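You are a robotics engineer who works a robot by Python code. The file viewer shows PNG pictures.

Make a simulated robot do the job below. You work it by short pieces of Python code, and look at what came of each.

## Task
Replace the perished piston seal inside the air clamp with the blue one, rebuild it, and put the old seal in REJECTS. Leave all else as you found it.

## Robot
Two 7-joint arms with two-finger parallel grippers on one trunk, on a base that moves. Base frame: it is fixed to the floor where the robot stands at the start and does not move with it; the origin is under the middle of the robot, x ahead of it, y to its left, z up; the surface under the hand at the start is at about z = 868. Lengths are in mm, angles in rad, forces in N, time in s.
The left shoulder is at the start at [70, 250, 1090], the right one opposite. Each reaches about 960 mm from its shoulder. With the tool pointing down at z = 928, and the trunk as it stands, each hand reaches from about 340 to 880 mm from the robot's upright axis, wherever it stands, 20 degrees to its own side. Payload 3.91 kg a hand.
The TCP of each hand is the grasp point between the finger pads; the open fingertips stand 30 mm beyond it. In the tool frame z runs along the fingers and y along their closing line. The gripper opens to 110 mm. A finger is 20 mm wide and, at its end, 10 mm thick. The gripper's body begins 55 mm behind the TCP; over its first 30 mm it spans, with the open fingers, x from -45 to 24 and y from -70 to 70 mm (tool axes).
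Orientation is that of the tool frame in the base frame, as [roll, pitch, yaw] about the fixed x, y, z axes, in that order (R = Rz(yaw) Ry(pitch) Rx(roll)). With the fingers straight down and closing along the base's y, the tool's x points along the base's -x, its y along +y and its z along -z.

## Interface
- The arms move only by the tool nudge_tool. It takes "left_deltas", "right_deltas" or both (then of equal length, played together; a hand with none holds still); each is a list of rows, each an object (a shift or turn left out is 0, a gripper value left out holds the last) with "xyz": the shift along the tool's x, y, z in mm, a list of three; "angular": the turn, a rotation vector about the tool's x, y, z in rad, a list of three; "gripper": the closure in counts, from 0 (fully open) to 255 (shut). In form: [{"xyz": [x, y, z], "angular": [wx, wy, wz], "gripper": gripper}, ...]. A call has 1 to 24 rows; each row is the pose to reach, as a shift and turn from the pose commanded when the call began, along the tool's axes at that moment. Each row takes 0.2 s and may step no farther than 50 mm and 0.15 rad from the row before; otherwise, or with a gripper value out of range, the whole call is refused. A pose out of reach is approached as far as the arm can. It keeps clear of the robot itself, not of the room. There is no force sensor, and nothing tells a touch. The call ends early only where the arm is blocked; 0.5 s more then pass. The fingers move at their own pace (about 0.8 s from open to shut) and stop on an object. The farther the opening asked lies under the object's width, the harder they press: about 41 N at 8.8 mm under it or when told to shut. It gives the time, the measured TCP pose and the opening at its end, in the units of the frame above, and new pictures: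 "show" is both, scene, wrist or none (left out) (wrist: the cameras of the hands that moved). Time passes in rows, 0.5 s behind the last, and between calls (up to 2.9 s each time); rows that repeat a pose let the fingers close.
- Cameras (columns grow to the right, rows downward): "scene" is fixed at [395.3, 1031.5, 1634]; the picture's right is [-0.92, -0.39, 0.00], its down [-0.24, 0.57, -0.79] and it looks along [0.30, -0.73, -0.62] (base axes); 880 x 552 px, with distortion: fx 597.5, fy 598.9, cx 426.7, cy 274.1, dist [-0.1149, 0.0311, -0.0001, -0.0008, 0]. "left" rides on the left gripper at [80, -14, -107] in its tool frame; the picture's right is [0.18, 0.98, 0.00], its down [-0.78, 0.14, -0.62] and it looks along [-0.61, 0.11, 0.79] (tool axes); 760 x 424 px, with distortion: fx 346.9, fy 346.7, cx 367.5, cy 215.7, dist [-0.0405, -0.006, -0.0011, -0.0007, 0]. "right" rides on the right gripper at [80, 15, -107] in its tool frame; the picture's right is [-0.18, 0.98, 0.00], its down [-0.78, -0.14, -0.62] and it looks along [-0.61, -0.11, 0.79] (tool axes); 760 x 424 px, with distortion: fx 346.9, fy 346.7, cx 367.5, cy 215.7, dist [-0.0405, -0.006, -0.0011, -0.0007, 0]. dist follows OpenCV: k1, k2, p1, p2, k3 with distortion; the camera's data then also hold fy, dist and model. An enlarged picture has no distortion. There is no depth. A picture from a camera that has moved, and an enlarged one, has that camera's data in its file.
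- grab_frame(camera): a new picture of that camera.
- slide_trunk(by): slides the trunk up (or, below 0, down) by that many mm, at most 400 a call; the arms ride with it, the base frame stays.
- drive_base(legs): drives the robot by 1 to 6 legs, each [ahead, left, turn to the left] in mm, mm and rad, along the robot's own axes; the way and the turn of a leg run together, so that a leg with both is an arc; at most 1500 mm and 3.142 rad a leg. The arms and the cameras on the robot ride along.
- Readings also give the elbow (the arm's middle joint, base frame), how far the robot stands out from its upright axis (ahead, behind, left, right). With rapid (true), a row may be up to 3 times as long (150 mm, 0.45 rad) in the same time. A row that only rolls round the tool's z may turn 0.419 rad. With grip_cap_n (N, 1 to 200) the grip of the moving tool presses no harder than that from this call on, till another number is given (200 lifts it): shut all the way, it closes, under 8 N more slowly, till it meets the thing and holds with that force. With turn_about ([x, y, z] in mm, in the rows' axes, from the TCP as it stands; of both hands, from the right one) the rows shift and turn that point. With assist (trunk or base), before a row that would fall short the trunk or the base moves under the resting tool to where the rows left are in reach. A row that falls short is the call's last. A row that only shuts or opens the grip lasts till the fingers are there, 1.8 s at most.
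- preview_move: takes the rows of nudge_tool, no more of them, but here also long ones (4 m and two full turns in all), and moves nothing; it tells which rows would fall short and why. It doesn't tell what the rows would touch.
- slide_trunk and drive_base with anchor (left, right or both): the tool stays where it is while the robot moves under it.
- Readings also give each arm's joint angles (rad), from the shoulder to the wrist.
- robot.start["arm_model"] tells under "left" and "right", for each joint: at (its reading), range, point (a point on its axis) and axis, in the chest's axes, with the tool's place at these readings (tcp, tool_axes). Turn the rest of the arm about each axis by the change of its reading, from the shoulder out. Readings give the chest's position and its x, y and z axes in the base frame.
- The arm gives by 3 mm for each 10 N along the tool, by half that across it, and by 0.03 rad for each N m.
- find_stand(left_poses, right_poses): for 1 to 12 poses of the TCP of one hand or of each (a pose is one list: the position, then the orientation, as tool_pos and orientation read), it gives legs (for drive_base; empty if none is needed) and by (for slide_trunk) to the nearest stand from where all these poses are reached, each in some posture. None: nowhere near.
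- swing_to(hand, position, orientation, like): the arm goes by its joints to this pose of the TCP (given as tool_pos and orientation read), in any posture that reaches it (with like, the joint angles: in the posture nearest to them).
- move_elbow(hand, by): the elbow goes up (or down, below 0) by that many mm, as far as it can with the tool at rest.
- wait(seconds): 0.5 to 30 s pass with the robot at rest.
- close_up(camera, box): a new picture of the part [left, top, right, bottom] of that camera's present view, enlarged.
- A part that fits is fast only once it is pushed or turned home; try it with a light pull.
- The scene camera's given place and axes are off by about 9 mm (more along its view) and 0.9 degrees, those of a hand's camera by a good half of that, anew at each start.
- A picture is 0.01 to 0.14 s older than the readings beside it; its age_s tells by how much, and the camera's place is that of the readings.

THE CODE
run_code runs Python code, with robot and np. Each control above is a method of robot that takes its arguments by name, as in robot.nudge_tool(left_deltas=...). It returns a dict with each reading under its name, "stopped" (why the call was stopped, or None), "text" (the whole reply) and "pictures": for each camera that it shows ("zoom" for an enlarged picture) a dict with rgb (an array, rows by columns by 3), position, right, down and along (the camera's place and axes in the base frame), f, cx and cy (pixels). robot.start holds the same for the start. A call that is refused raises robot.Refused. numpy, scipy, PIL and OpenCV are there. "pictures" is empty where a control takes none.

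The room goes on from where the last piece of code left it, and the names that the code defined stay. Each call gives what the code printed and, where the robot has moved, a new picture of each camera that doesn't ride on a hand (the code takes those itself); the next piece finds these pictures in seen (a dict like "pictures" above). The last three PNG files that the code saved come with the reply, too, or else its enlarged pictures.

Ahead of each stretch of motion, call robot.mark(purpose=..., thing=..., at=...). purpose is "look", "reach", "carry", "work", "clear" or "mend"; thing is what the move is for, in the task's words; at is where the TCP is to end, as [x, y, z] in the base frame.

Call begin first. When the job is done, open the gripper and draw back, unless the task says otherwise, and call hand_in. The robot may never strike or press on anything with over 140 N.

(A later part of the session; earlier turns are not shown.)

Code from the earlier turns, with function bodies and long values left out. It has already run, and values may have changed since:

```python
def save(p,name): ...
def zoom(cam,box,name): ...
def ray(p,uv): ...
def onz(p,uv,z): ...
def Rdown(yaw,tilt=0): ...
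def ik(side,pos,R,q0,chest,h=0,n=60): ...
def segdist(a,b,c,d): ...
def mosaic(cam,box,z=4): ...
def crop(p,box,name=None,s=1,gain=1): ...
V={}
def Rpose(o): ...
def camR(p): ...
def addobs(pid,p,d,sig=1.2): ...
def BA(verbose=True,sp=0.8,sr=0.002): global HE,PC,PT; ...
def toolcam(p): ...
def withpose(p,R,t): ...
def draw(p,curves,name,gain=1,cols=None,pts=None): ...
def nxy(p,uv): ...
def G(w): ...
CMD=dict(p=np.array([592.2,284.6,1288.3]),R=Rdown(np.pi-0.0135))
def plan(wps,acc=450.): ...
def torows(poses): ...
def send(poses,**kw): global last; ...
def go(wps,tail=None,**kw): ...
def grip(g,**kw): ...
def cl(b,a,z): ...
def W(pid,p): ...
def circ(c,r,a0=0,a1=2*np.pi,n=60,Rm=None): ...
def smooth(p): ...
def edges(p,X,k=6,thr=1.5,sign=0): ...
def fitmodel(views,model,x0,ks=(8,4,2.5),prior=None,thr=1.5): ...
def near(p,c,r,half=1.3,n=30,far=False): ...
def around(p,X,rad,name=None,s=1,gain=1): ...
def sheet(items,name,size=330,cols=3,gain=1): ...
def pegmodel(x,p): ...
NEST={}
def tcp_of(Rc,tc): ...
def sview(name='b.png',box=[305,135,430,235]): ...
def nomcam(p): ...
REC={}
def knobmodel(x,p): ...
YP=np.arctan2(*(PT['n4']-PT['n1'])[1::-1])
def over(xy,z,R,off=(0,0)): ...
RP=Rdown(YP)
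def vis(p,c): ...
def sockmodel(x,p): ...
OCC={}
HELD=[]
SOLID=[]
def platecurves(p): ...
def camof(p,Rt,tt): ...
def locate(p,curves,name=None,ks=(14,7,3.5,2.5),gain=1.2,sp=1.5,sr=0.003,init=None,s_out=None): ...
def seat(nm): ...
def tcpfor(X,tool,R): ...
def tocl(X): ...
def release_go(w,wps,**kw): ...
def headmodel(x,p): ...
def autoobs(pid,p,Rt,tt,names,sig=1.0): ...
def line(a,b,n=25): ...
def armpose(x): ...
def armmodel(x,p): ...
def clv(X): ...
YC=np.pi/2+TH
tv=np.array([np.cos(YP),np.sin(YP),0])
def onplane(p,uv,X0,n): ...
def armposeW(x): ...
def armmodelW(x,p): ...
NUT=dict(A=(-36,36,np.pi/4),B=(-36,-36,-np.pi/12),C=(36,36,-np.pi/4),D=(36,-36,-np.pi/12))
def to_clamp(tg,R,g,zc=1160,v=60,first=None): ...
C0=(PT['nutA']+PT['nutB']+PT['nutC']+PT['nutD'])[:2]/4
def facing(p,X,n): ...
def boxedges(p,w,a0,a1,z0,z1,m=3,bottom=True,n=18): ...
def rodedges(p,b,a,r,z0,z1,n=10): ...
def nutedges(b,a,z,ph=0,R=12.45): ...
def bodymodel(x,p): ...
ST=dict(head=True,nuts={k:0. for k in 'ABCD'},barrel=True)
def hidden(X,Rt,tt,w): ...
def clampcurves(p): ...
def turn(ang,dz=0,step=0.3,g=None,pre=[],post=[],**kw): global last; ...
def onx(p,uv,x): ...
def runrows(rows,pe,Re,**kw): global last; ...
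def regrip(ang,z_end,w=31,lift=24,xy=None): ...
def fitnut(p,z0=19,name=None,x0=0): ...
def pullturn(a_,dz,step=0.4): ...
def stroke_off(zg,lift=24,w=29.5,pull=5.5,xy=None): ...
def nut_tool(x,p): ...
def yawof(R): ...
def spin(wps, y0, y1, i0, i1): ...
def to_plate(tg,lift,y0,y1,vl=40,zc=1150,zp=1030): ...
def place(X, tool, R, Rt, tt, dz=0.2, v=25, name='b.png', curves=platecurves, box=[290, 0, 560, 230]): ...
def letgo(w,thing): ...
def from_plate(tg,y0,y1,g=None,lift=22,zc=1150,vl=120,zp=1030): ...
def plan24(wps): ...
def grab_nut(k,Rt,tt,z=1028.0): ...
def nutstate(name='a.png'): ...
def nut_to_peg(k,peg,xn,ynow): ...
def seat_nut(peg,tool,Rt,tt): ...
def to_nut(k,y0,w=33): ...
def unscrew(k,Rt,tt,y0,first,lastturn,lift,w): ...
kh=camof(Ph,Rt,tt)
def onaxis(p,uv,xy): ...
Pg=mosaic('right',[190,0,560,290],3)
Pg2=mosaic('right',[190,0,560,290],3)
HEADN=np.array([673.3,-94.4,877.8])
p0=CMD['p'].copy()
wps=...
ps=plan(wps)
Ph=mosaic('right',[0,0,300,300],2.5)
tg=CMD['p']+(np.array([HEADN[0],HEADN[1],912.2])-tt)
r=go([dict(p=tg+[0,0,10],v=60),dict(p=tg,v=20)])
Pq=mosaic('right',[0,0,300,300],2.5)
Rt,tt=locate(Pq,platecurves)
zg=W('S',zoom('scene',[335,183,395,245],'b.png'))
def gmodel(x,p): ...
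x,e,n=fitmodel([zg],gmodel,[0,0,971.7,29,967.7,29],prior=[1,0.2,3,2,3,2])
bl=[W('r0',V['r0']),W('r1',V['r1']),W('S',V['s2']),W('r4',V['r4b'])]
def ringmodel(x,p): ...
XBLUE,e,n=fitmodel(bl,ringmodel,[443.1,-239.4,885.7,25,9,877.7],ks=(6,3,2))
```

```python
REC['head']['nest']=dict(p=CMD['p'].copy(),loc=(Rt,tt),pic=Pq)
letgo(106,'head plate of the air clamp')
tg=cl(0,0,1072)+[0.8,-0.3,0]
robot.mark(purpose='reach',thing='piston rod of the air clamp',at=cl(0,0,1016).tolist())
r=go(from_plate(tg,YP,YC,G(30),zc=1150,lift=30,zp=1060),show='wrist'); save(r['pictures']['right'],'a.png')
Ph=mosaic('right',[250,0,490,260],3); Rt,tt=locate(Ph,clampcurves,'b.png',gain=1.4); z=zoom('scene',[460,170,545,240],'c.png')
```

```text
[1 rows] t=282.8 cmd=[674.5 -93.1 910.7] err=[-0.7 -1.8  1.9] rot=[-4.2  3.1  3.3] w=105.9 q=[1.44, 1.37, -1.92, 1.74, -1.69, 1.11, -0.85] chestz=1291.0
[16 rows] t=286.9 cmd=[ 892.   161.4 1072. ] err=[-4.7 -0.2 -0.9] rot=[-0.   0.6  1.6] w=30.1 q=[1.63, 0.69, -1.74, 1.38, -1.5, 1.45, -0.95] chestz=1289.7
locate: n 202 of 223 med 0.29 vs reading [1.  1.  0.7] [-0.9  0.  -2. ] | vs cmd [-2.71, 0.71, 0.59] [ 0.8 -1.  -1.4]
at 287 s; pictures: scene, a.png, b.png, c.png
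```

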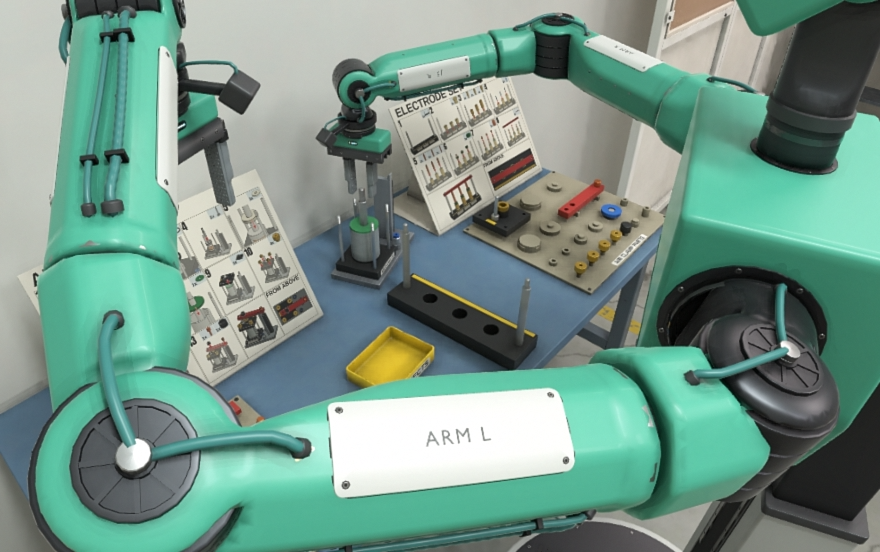

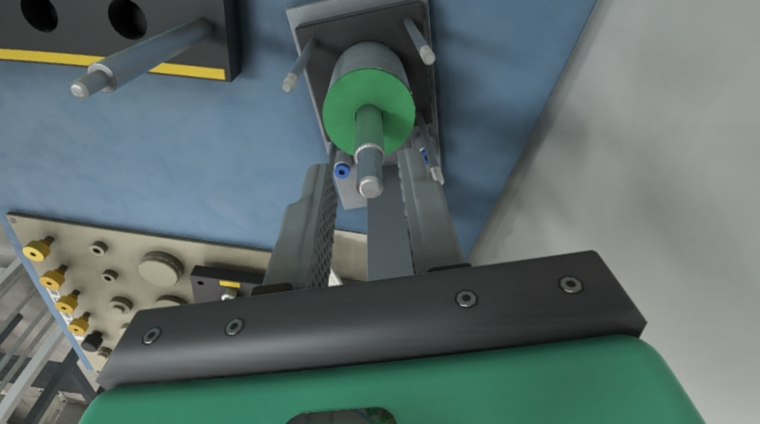

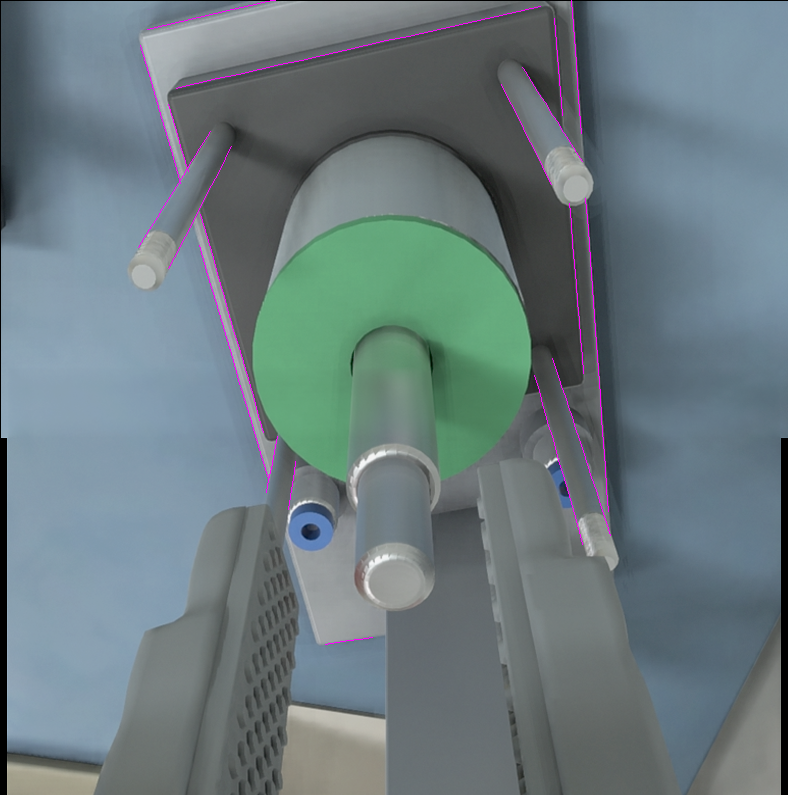

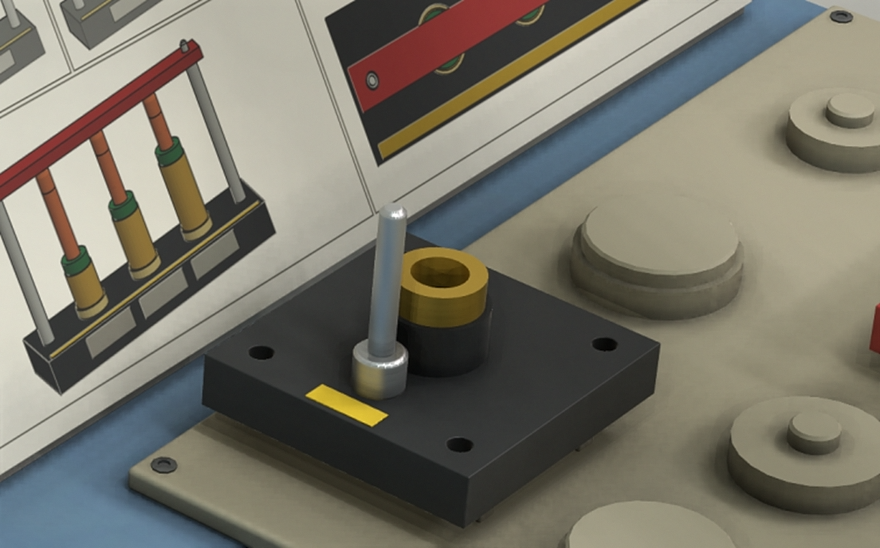

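```python
kh=camof(Ph,Rt,tt); X=onz(kh,(394,580),1053.4); print(tocl(X))
SOLID.append((*HEADN[:2],877,897,62))
tg=CMD['p']+(cl(-0.1,0,1016)-tt)
r=go([dict(p=tg+[0,0,34],v=80,r=8),dict(p=tg,v=70)],tail=255)
Pg=mosaic('right',[230,0,510,290],3); Rt,tt=locate(Pg,clampcurves,'a.png',gain=1.4); print(tocl(tt))
REC['piston']=dict(p=CMD['p'].copy(),R=CMD['R'].copy(),pic=Pg,w=r['right_width'],loc=(Rt,tt))
assert 13<r['right_width']<16.8
s0=zoom('scene',[322,175,412,290],'b.png')
robot.mark(purpose='work',thing='piston of the air clamp',at=cl(0,0,1028).tolist())
r=go([dict(p=CMD['p']+[0,0,5],v=12)]); 
Pg2=mosaic('right',[230,0,510,290],3); R2,t2=locate(Pg2,clampcurves); print(tocl(t2)); s1=zoom('scene',[322,175,412,290],'c.png')
```

```text
[  -0.5    0.2 1053.4]
[6 rows] t=288.8 cmd=[ 893.8  161.  1015.4] err=[-2.5 -1.2  0.3] rot=[-1.3  5.5  0.5] w=15.4 q=[1.56, 0.67, -1.76, 1.35, -1.54, 1.38, -0.96] chestz=1289.6
locate: n 179 of 194 med 0.25 vs reading [0.5 0.5 1.3] [ 0.4 -1.4 -1.3] | vs cmd [-1.84, -0.45, 1.05] [-0.6  1.8 -2. ]
[   0.7   -1.2 1016.5]
[3 rows] t=289.7 cmd=[ 893.8  161.  1020.4] err=[-2.4 -0.4 -1.2] rot=[-1.3  5.5  0.5] w=15.4 q=[1.56, 0.67, -1.76, 1.35, -1.54, 1.38, -0.96] chestz=1289.5
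locate: n 179 of 194 med 0.29 vs reading [0.9 0.2 0.6] [ 0.7 -1.3 -1.3] | vs cmd [-1.31, -0.38, -0.55] [ 0.5  1.7 -1.6]
[   1.2   -1.2 1019.9]
at 290 s; pictures: scene, a.png, b.png, c.png
```

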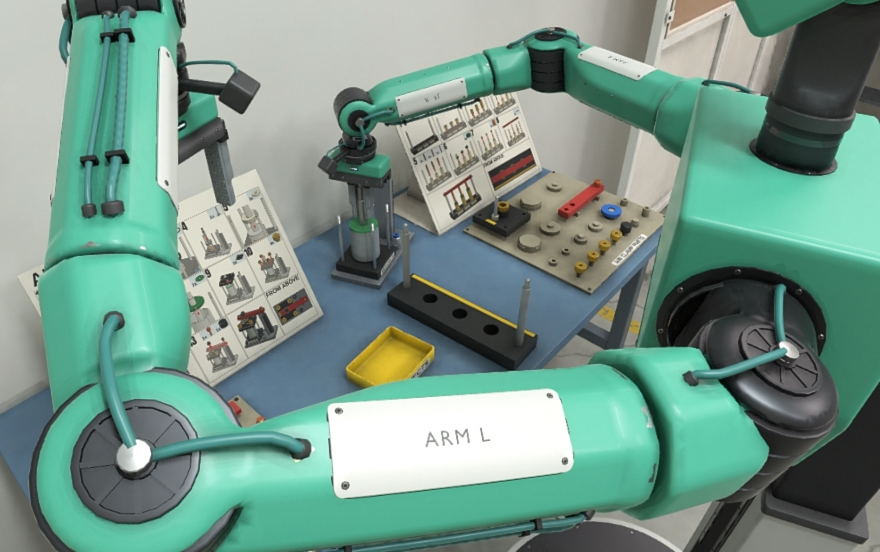

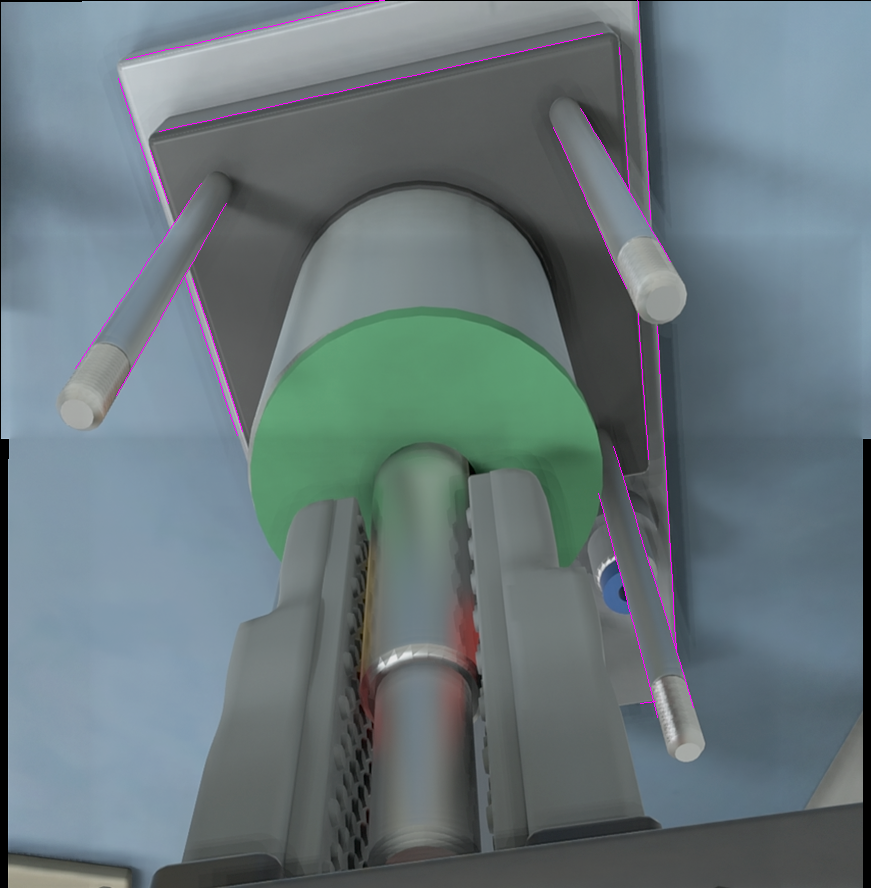

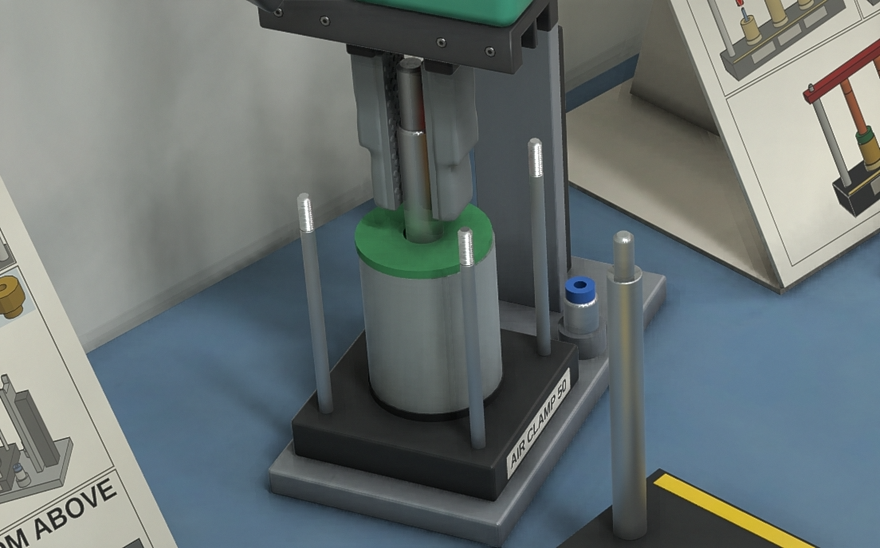

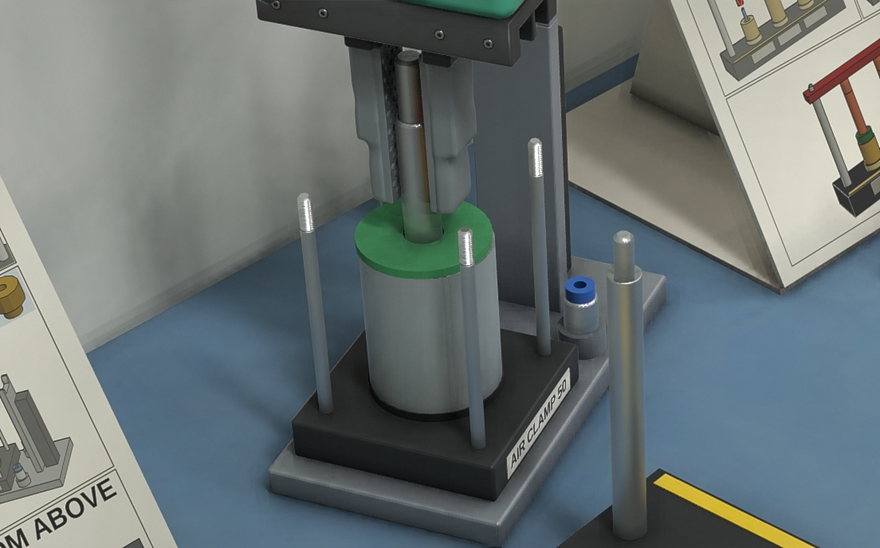

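```python
p0=CMD['p']+(cl(-1.1,0,0)-cl(0,0,0))
r=go([dict(p=p0+[0,0,4],v=15),dict(p=p0+[0,0,36],v=35)])
Pg2=mosaic('right',[230,0,510,290],3); R2,t2=locate(Pg2,clampcurves,'a.png',gain=1.4); print(tocl(t2)); s1=zoom('scene',[322,175,412,290],'c.png')
```

```text
[7 rows] t=291.5 cmd=[ 892.7  161.  1056.4] err=[-0.7  0.7  0.6] rot=[-1.3  5.5  0.5] w=15.4 q=[1.61, 0.68, -1.75, 1.37, -1.51, 1.43, -0.96] chestz=1290.8
locate: n 178 of 210 med 0.28 vs reading [ 0.6 -0.   0.6] [-0.3 -1.3 -1.1] | vs cmd [-0.33, 0.4, 1.28] [-0.4  1.9 -1.8]
[   1.2   -0.4 1057.7]
at 292 s; pictures: scene, a.png, c.png
```

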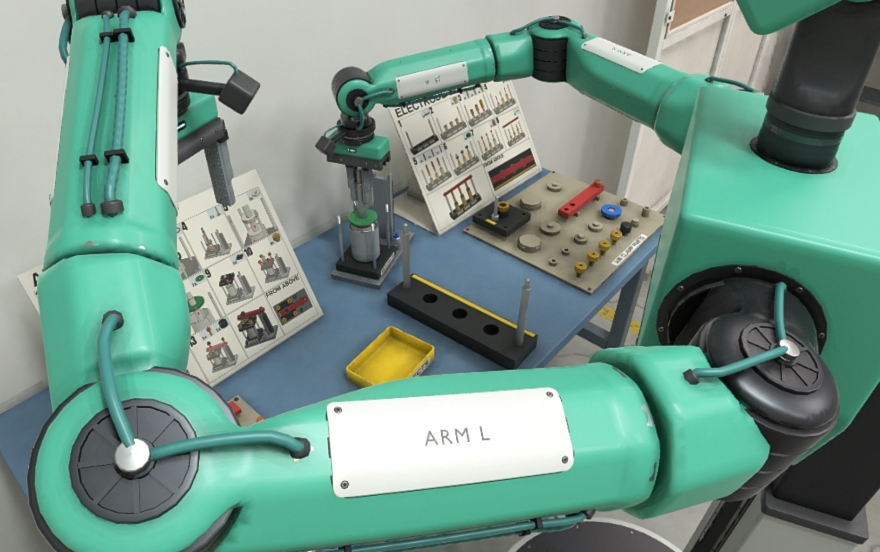

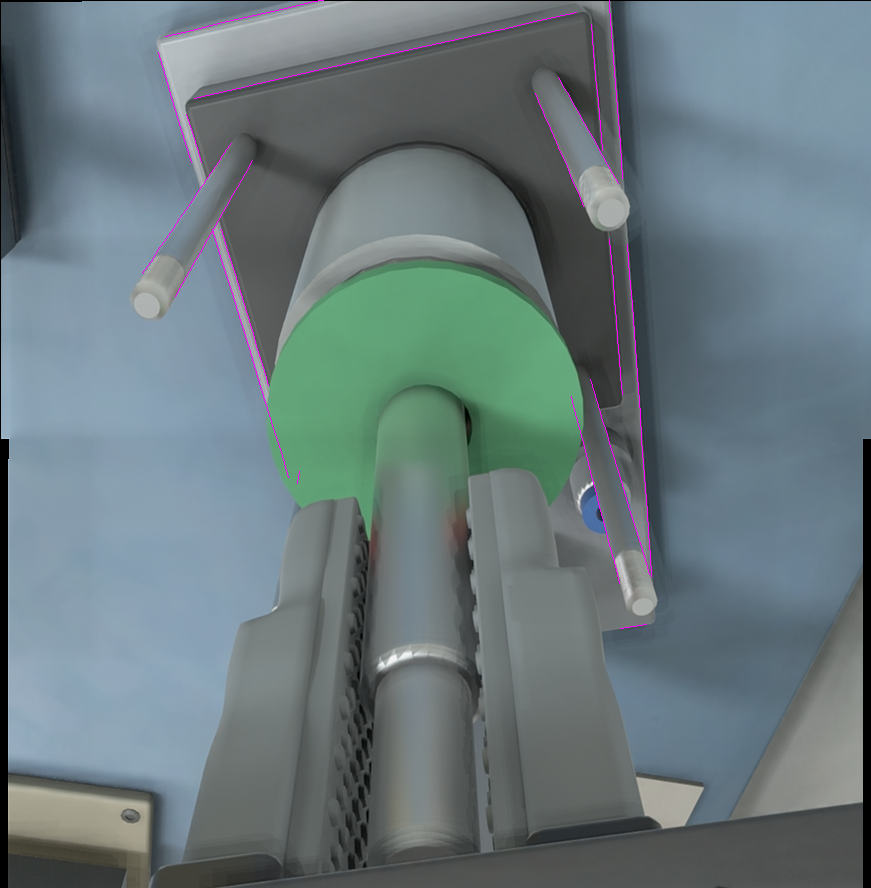

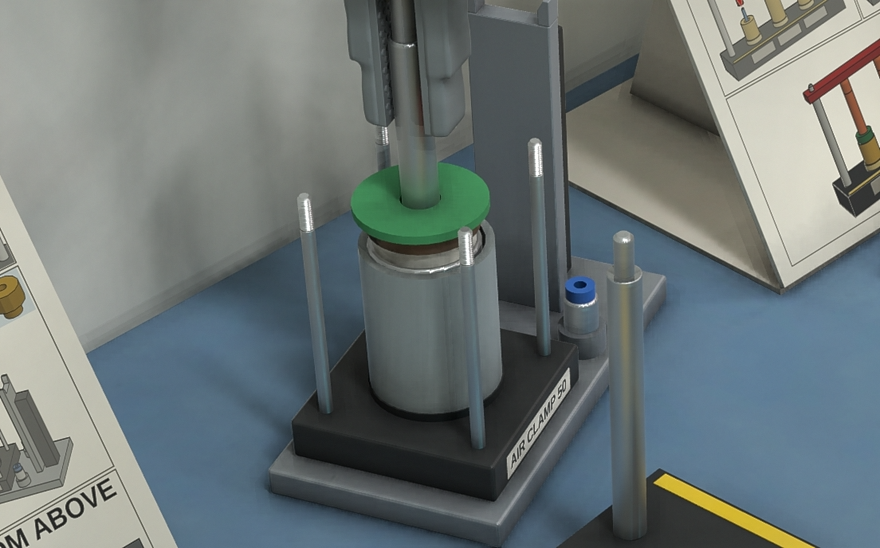

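```python
p0=CMD['p']+(cl(-0.8,0,0)-cl(0,0,0)); PN=seat('pistonpeg'); print(PN)
tg=tcpfor(PN+[0,0,32],(1.2,0,106),RP)+[1,1.3,-1.5]
robot.mark(purpose='carry',thing='piston of the air clamp',at=(tg-[0,0,30]).tolist())
wps=[dict(p=p0+[0,0,30],v=40),dict(p=[p0[0],p0[1],1130],v=100),dict(p=[p0[0],p0[1],1205],r=35,v=160),dict(p=[tg[0],tg[1],1130],R=RP,r=60,v=215),dict(p=tg+[0,0,20],v=150),dict(p=tg,v=60)]
ps=plan(wps); print(len(ps),robot.preview_move(right_deltas=torows(ps[:24]))['text'])
```

```text
[ 598.1 -312.3  878. ]
27 every row is in reach
at 292 s; pictures: scene
```

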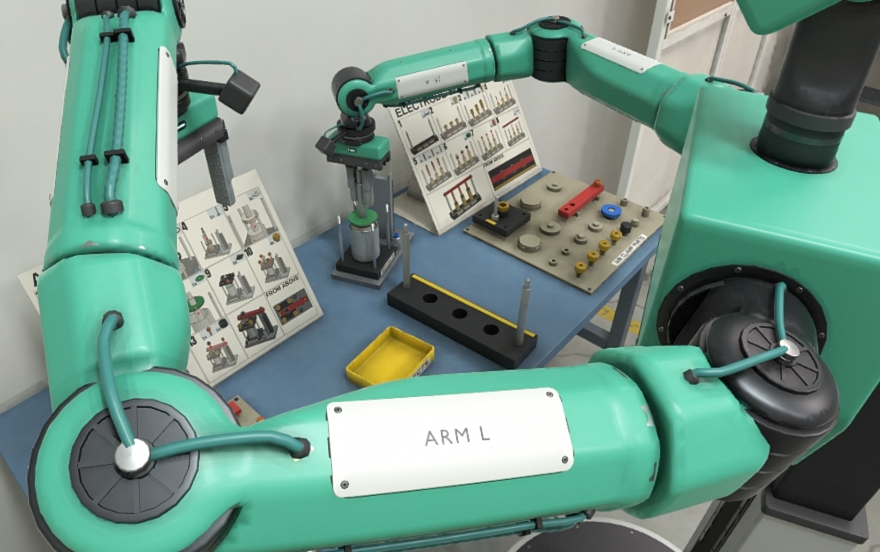

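```python
r=go([dict(p=p0+[0,0,34],v=45)])
ST['barrel']=True; HELD[:]=[('cyl',1.2,0,-40,108,8),('cyl',1.2,0,68,108,29)]
Pout=mosaic('right',[270,0,470,200],4); Ro,to=locate(Pout,clampcurves,'a.png',gain=1.4); print(tocl(to)); sout=W('S',zoom('scene',[335,183,395,245],'b.png'))
REC['piston']['out']=(Pout,Ro,to,sout,CMD['p'].copy())
```

```text
[5 rows] t=292.9 cmd=[ 891.9  160.9 1090.4] err=[-1.4  0.3 -0.4] rot=[-1.3  5.5  0.5] w=15.4 q=[1.66, 0.69, -1.73, 1.38, -1.49, 1.48, -0.95] chestz=1290.8
locate: n 167 of 192 med 0.23 vs reading [0.5 0.4 0.6] [-0.2 -0.4 -1.4] | vs cmd [-0.5, 0.59, 0.43] [-0.6  2.5 -1.6]
[   0.2   -0.2 1090.8]
at 293 s; pictures: scene, a.png, b.png
```

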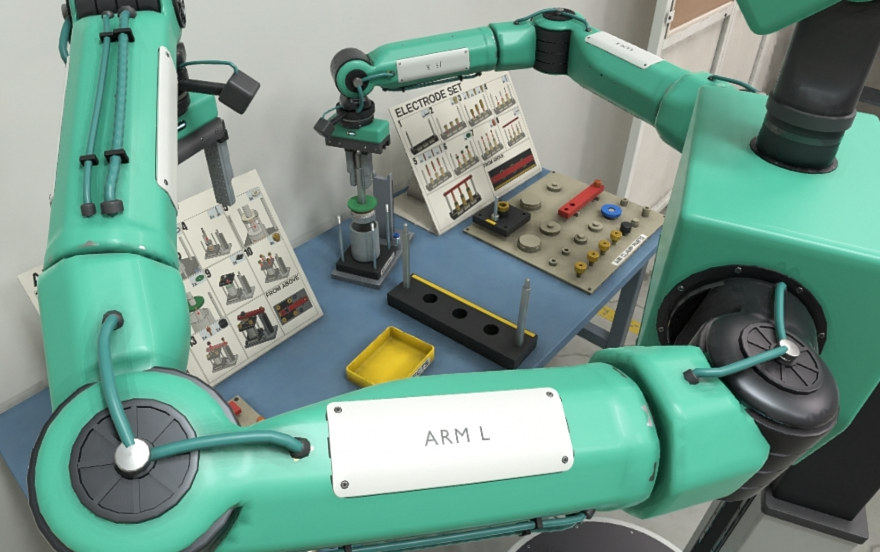

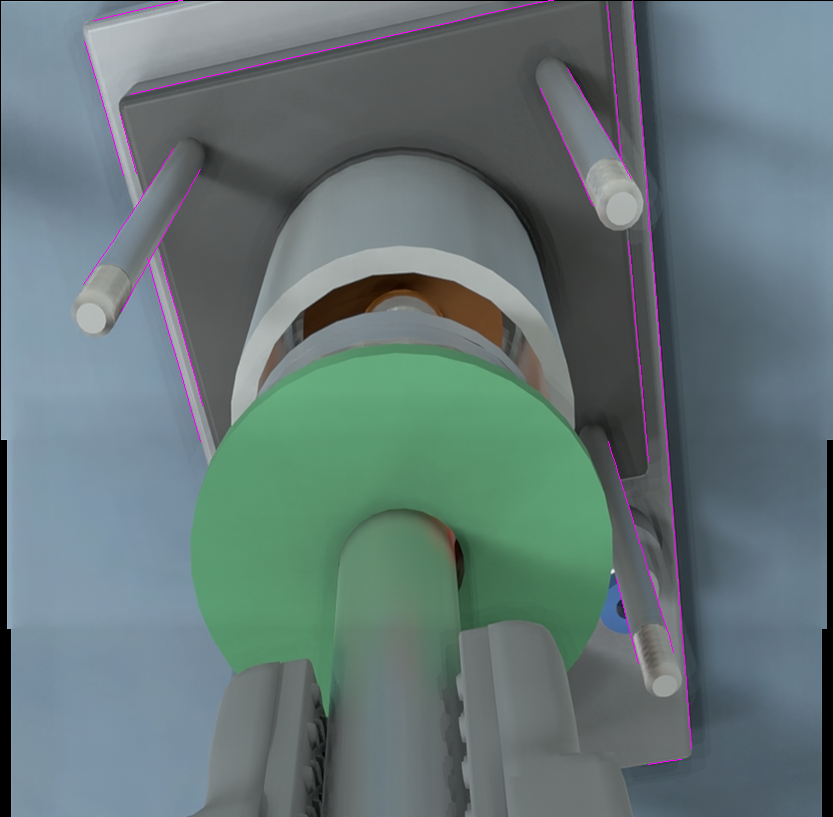

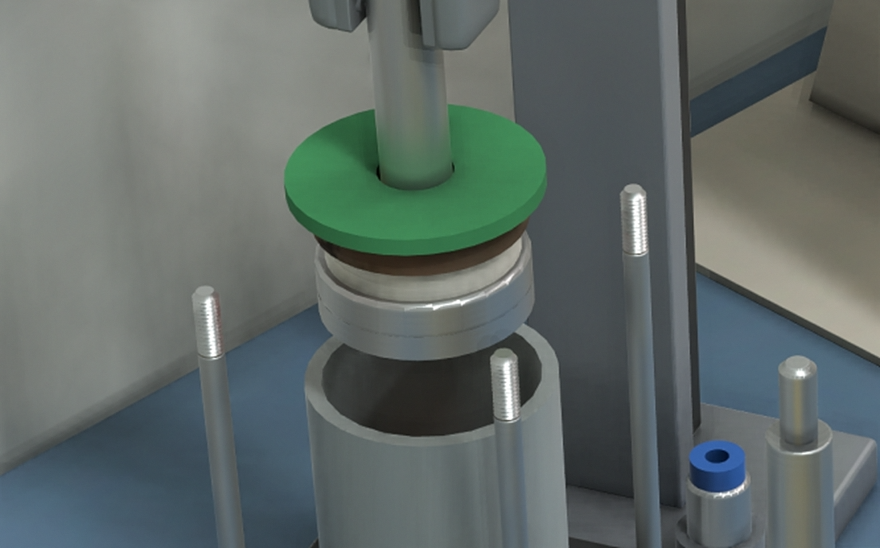

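```python
ko=camof(Pout,Ro,to); sout['cam']='scene'
def barmodel(x,p):
    c=cl(x[0],x[1],x[2])
    return [near(p,c,x[3],1.25 if p['cam']=='scene' else 1.35,n=40),near(p,c,x[4],1.25 if p['cam']=='scene' else 1.1,n=40)]
XBAR,e,n=fitmodel([ko,sout],barmodel,[0,0,967.8,29,25.2],ks=(6,3,2)); print('barrel',np.round(XBAR,2).tolist(),e,n)
def pismodel(x,p):
    if p['cam']=='scene': return [near(p,cl(x[0],x[1],x[2]),x[3],1.3),near(p,cl(x[0],x[1],x[4]),x[3],1.3)]+rodedges(p,x[0],x[1],x[3],x[2]+2,x[4]-2,6)+[near(p,cl(x[5],x[6],x[7]),29,1.4),near(p,cl(x[5],x[6],x[7]),29,1.0,far=True),near(p,cl(x[0],x[1],x[8]),24.3,1.0)]
    return [near(p,cl(x[0],x[1],x[2]),x[3],1.0),near(p,cl(x[5],x[6],x[7]),29,2.0,n=50)]
XP,e,n=fitmodel([ko,sout],pismodel,[0,1,984.5,24.3,997,0.5,0,1020,1006],ks=(8,4,2)); print('piston',np.round(XP,2).tolist(),e,n)
draw(ko,barmodel(XBAR,ko)+pismodel(XP,ko),'a.png',gain=1.3); draw(sout,barmodel(XBAR,sout)+pismodel(XP,sout),'b.png',gain=1.3)
print('piston bottom in tool',Ro.T@(cl(*XP[:3])-to),'gasket top',Ro.T@(cl(*XP[5:8])-to))
```

```text
barrel [0.02, 0.06, 967.75, 28.96, 25.0] 0.19681928244151814 150
piston [-0.59, 1.11, 988.48, 24.26, 995.26, 0.12, 0.57, 1022.43, 1003.5] 0.2347465877276373 227
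piston bottom in tool [  1.4  -0.5 102.4] gasket top [ 0.8  0.1 68.4]
at 293 s; pictures: a.png, b.png
```

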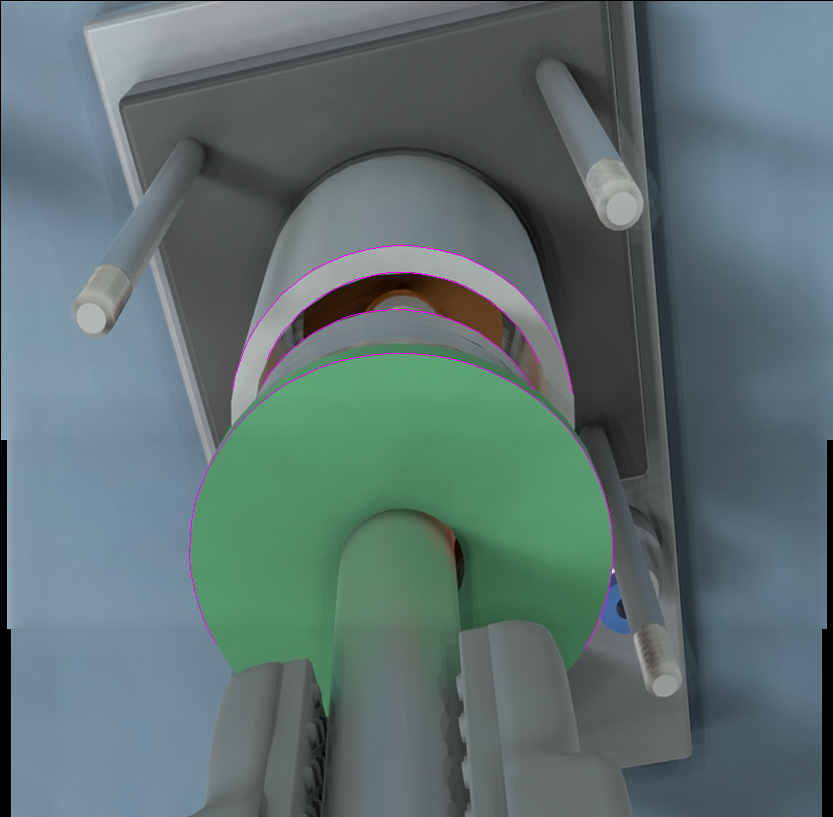

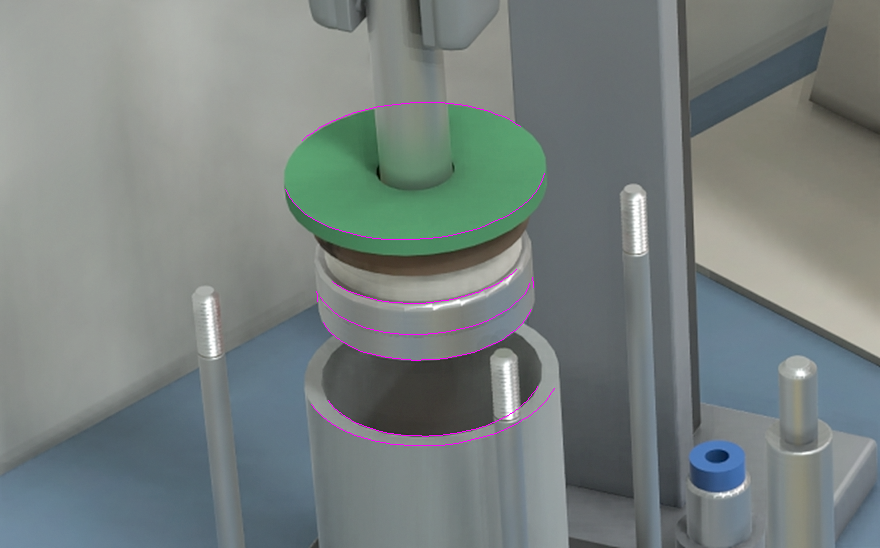

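```python
PTOOL=(1.4,-0.5,102.4); p0=CMD['p'].copy()
tg=tcpfor(PN+[0,0,30],PTOOL,RP)+[1,1.3,-1.5]
robot.mark(purpose='carry',thing='piston of the air clamp',at=(tg-[0,0,29]).tolist())
wps=[dict(p=[p0[0],p0[1],1125],v=110),dict(p=[p0[0],p0[1],1200],r=35,v=170),dict(p=[tg[0],tg[1],1125],R=RP,r=60,v=220),dict(p=tg+[0,0,20],v=150),dict(p=tg,v=60)]
r=go(wps,show='wrist'); save(r['pictures']['right'],'a.png')
SOLID.append((516.3,-255.3,877,895,15))
Ph=mosaic('right',[60,0,470,240],3); Rt,tt=locate(Ph,platecurves,'b.png'); print(tt+Rt@np.array(PTOOL)-PN)
zs=W('S',zoom('scene',[525,140,590,200],'c.png'))
```

```text
[23 rows] t=298.5 cmd=[ 599.1 -312.5 1008.9] err=[-1.1 -2.8  2.4] rot=[1.5 4.3 4.3] w=15.4 q=[1.59, 1.65, -1.81, 1.43, -1.54, 1.35, -1.47] chestz=1287.4
locate: n 327 of 360 med 0.25 vs reading [0.6 1.2 0.3] [ 2.6 -4.6 -0.2] | vs cmd [-0.99, -1.3, 1.62] [ 4.9 -3.7  2.8]
[ 0.4  0.5 30.1]
at 299 s; pictures: scene, a.png, b.png, c.png
```

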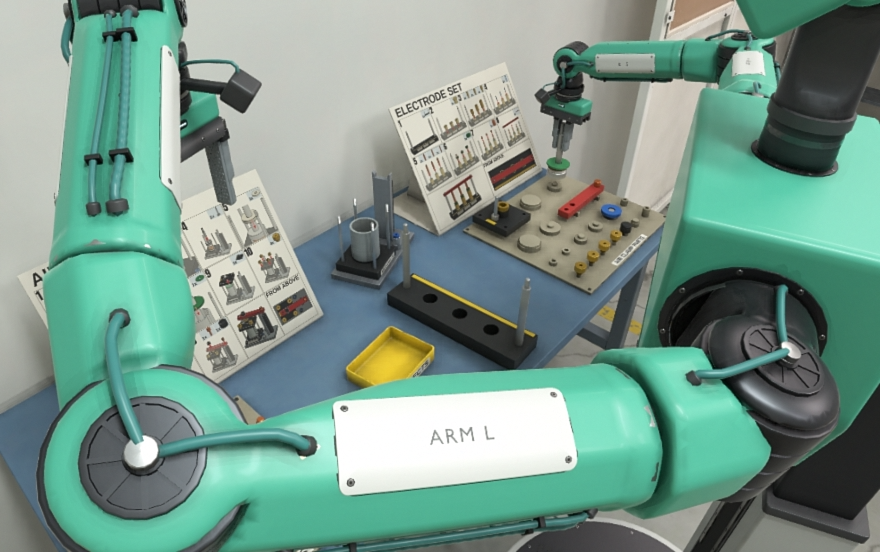

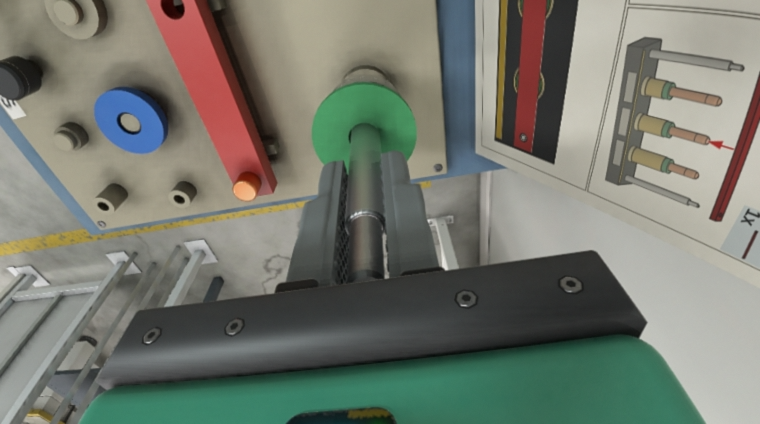

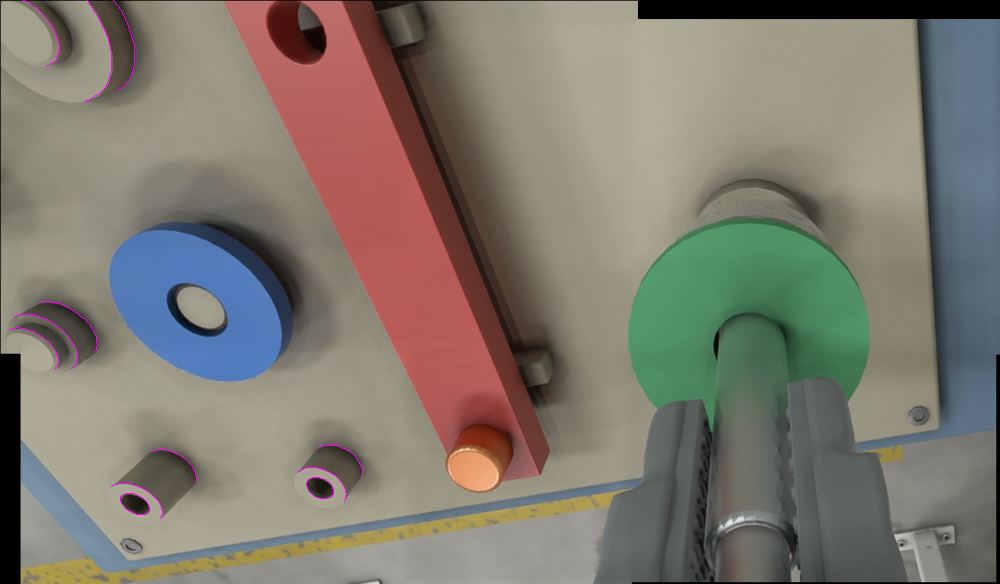

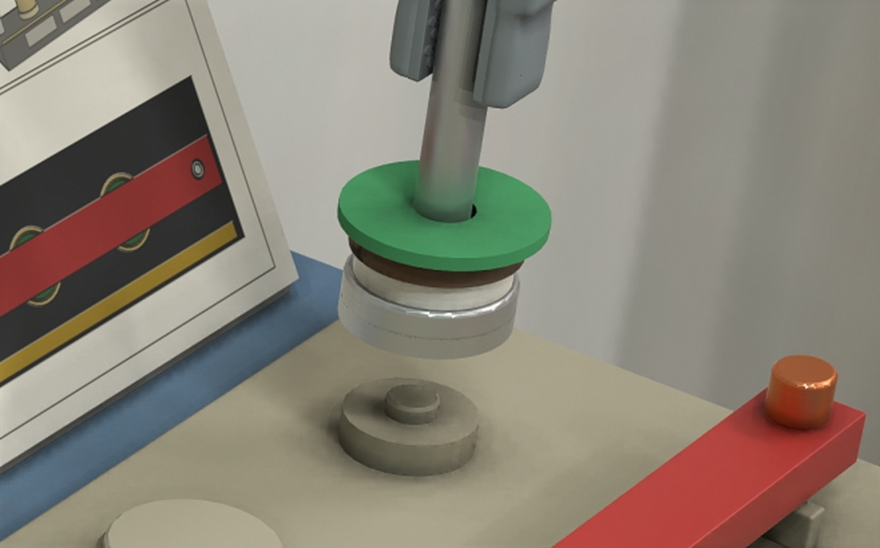

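```python
kh=camof(Ph,Rt,tt); zs['cam']='scene'
def wrod(p,c,r,z0,z1,n=8):
    X=tocl([c[0],c[1],0]); return rodedges(p,X[0],X[1],r,z0,z1,n)
def pisW(x,p):
    if p['cam']=='scene': return [near(p,x[:3],24.3,1.3),near(p,x[:3]+[0,0,6.8],24.3,1.3)]+wrod(p,x,24.3,x[2]+2,x[2]+11,6)
    return [near(p,x[:3],24.3,0.9),near(p,x[:3]+[0,0,6.8],24.3,0.9)]
x,e,n=fitmodel([kh,zs],pisW,tt+Rt@np.array(PTOOL),ks=(6,3,2)); print(x-PN,e,n,'tool',Rt.T@(x-tt))
xp,e,n=fitmodel([zs],pegmodel,NEST['pistonpeg'],ks=(4,2),prior=[1,1,0.1,0.1,0.1,0.1,0.1]); print(xp-NEST['pistonpeg'])
draw(zs,pisW(x,zs)+pegmodel(xp,zs),'a.png')
tool=(np.array(PTOOL)+Rt.T@(x-tt))/2
P,R2,t2=place(PN,tool,RP,Rt,tt,dz=-0.3,box=[60,0,470,240]); zs=W('S',zoom('scene',[525,150,590,210],'c.png'))
```

```text
[ 0.1  0.3 29.5] 0.1957093594141174 107 tool [  1.1  -0.6 103. ]
[-0.2  1.6 -0.   0.   0.   0.  -0. ]
[5 rows] t=300.0 cmd=[ 598.9 -312.9  978.8] err=[-1.9 -1.5  0.6] rot=[1.5 4.3 4.3] w=15.4 q=[1.54, 1.63, -1.85, 1.41, -1.52, 1.27, -1.48] chestz=1287.4
locate: n 180 of 180 med 0.23 vs reading [ 1.5  0.  -0.5] [-0.4 -1.9 -2.1] | vs cmd [-0.06, -1.67, 0.75] [ 1.2 -0.   1.5]
part vs seat [0.55, -0.75, -1.17]
at 300 s; pictures: scene, a.png, b.png, c.png
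```

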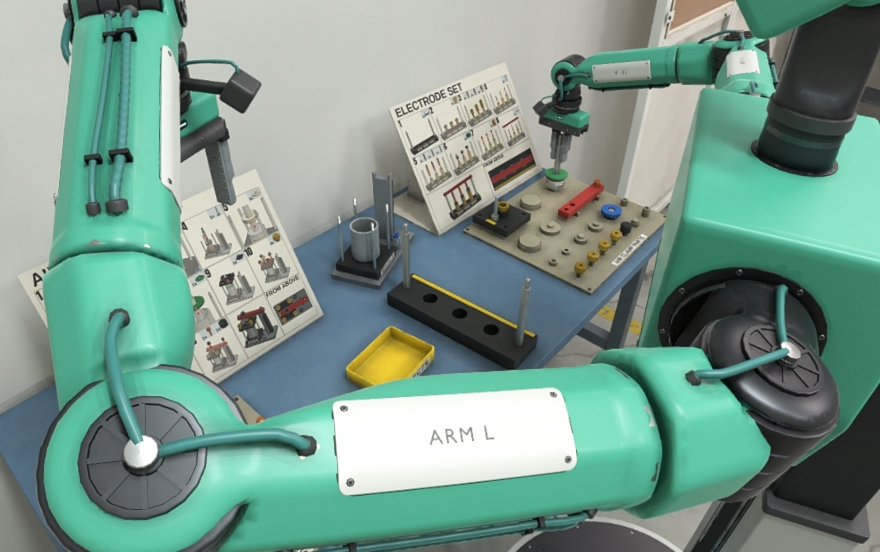

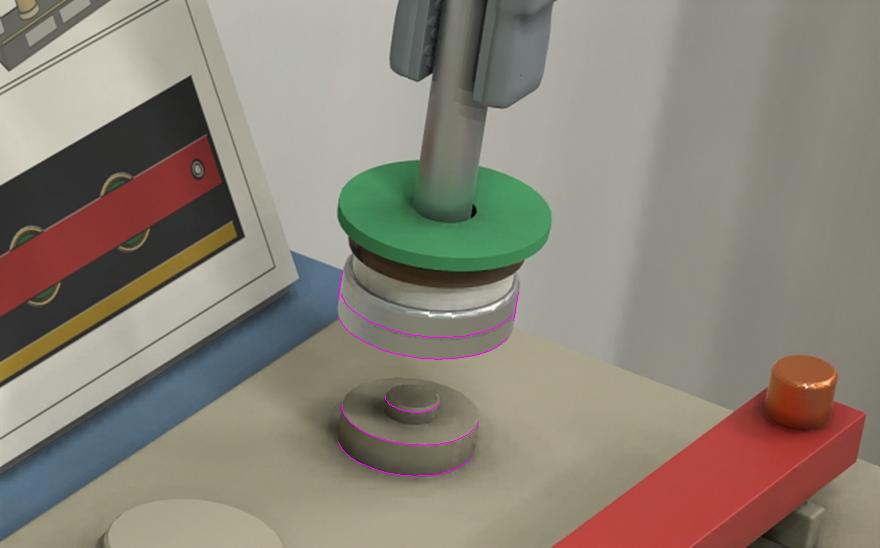

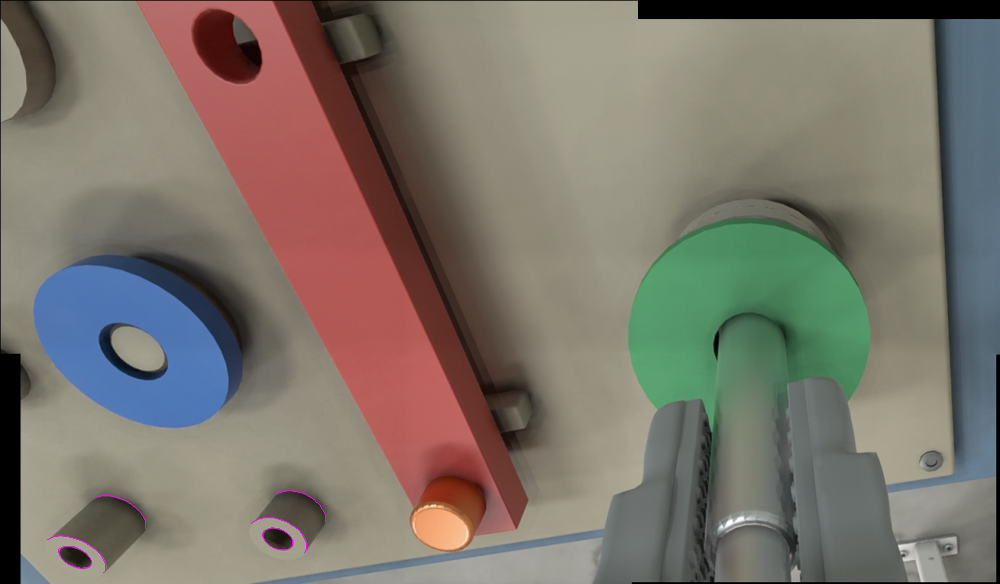

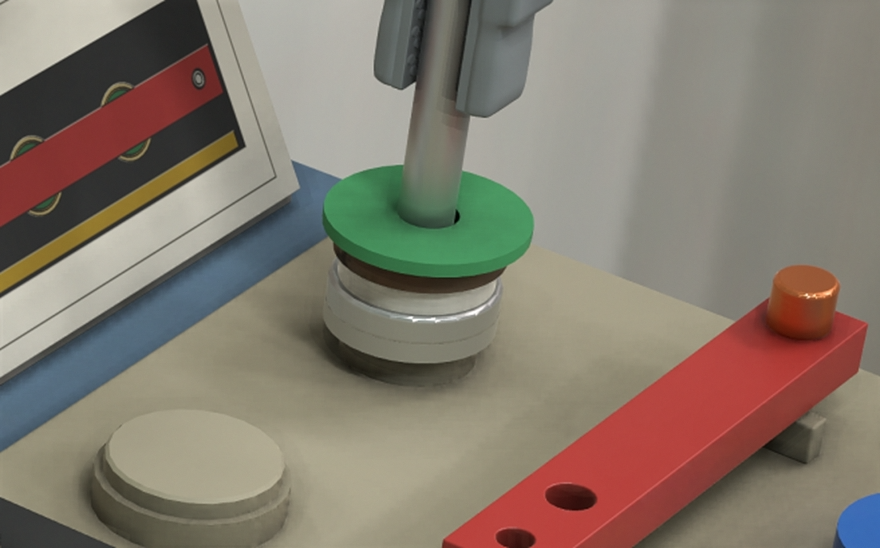

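```python
REC['piston']['nest']=dict(p=CMD['p'].copy(),loc=(R2,t2))
zs['cam']='scene'; kq=camof(P,R2,t2)
def stackW(x,p): return pisW(x[:3],p)+([near(p,x[3:6],29,1.4),near(p,x[3:6],29,0.9,far=True),near(p,x[3:6]-[0,0,4],29,1.3)] if p['cam']=='scene' else [near(p,x[3:6],29,2.0,n=50)])
XS,e,n=fitmodel([kq,zs],stackW,np.r_[PN,PN+[0,0,34]],ks=(8,4,2)); print(XS[:3]-PN,XS[3:]-PN,e,n)
PHI=np.radians(27); RT=Rdown(YP,PHI)
def rodclear(p,R,c,ztop,zsh):
    zz=np.arange(c[2],ztop,2.); X=np.c_[np.full(len(zz),c[0]),np.full(len(zz),c[1]),zz]; rad=np.where(zz<zsh,8,6); T=(X-p)@R
    def dbox(lo,hi): d=np.maximum(np.maximum(np.array(lo)-T,T-np.array(hi)),0); return (np.linalg.norm(d,axis=1)-rad).min()
    return round(dbox((-45,-70,-200),(24,70,-55)),1),round(dbox((20,-10,-150),(105,42,-95)),1)
PC_=XS[:3].copy(); GT=(1.3,0,25.5)
tg=tcpfor(XS[3:]-[0,0,2],GT,RT); hv=tg+[0,0,22]; p0=CMD['p'].copy()
wps=[dict(p=p0-tv*36+[0,0,-3],R=Rdown(YP,PHI*0.75),r=22,g=G(72),v=120),dict(p=hv+[0,0,12],R=RT,v=110),dict(p=hv,v=50)]
ps=plan(wps)
for p_,R_,g_ in ps: print(p_,rodclear(p_,R_,PC_,PC_[2]+139.3,PC_[2]+112.5))
print(rodclear(tg,RT,PC_,PC_[2]+139.3,PC_[2]+112.5),robot.preview_move(right_deltas=torows(ps+[(tg,RT,None),(tg-[0,0,8],RT,None),(tg+[0,0,140],RT,None)]))['text'])
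```

```text
[ 0.7 -0.8 -1.1] [-0.1 -0.7 33. ] 0.3470965983594501 245
[ 597.  -318.2  978.3] (np.float64(12.8), np.float64(54.1))
[ 592.7 -330.5  977.1] (np.float64(15.4), np.float64(55.4))
[ 590.  -338.1  975.4] (np.float64(23.3), np.float64(60.0))
[ 592.2 -330.5  967.8] (np.float64(18.1), np.float64(54.4))
[ 593.9 -325.   959.9] (np.float64(11.2), np.float64(45.9))
[ 593.9 -325.   953.1] (np.float64(10.4), np.float64(39.8))
(np.float64(8.6), np.float64(20.2)) every row is in reach
at 300 s; pictures: scene
```

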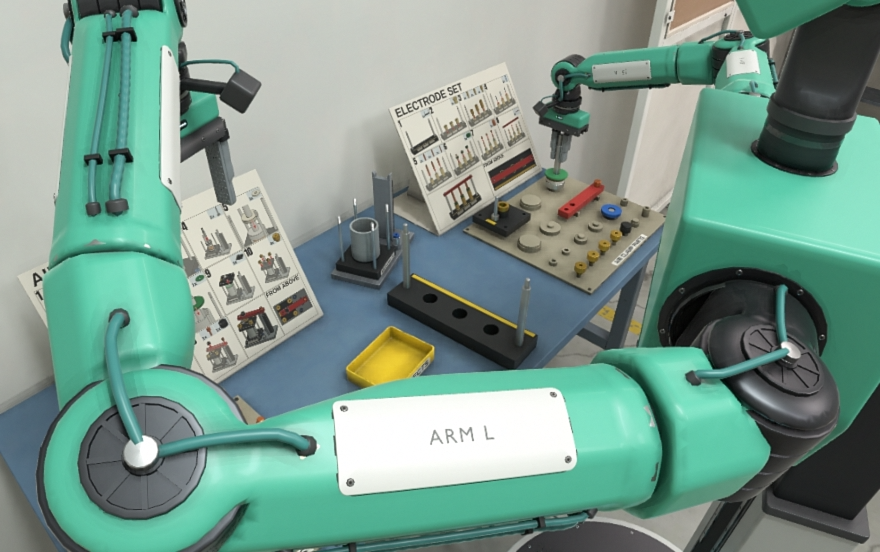

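```python
letgo(28,'piston of the air clamp'); OCC['pistonpeg']=1
robot.mark(purpose='reach',thing='green gasket of the air clamp',at=tg.tolist())
r=go(wps,show='wrist'); save(r['pictures']['right'],'a.png')
Ph=mosaic('right',[60,0,520,300],2.5); SOLID.append((*PN[:2],877,912,29.5)); Rt,tt=locate(Ph,platecurves,'b.png')
zs=W('S',zoom('scene',[505,105,605,205],'c.png'))
```

```text
[1 rows] t=300.6 cmd=[ 598.9 -312.9  978.8] err=[-1.9 -1.1  0.8] rot=[2.2 6.2 4.3] w=28.7 q=[1.54, 1.63, -1.85, 1.41, -1.52, 1.27, -1.48] chestz=1287.4
[6 rows] t=302.1 cmd=[ 593.9 -325.   953.1] err=[-1.7 -0.6  0. ] rot=[-3.5  2.7  5. ] w=72.3 q=[1.43, 1.55, -1.93, 1.06, -0.84, 1.28, -1.97] chestz=1287.4
locate: n 238 of 269 med 0.24 vs reading [1.2 0.7 1. ] [ 2.8 -2.9  0.5] | vs cmd [-0.07, -0.28, 0.86] [ 0.2 -1.6  3.1]
at 302 s; pictures: scene, a.png, b.png, c.png
```

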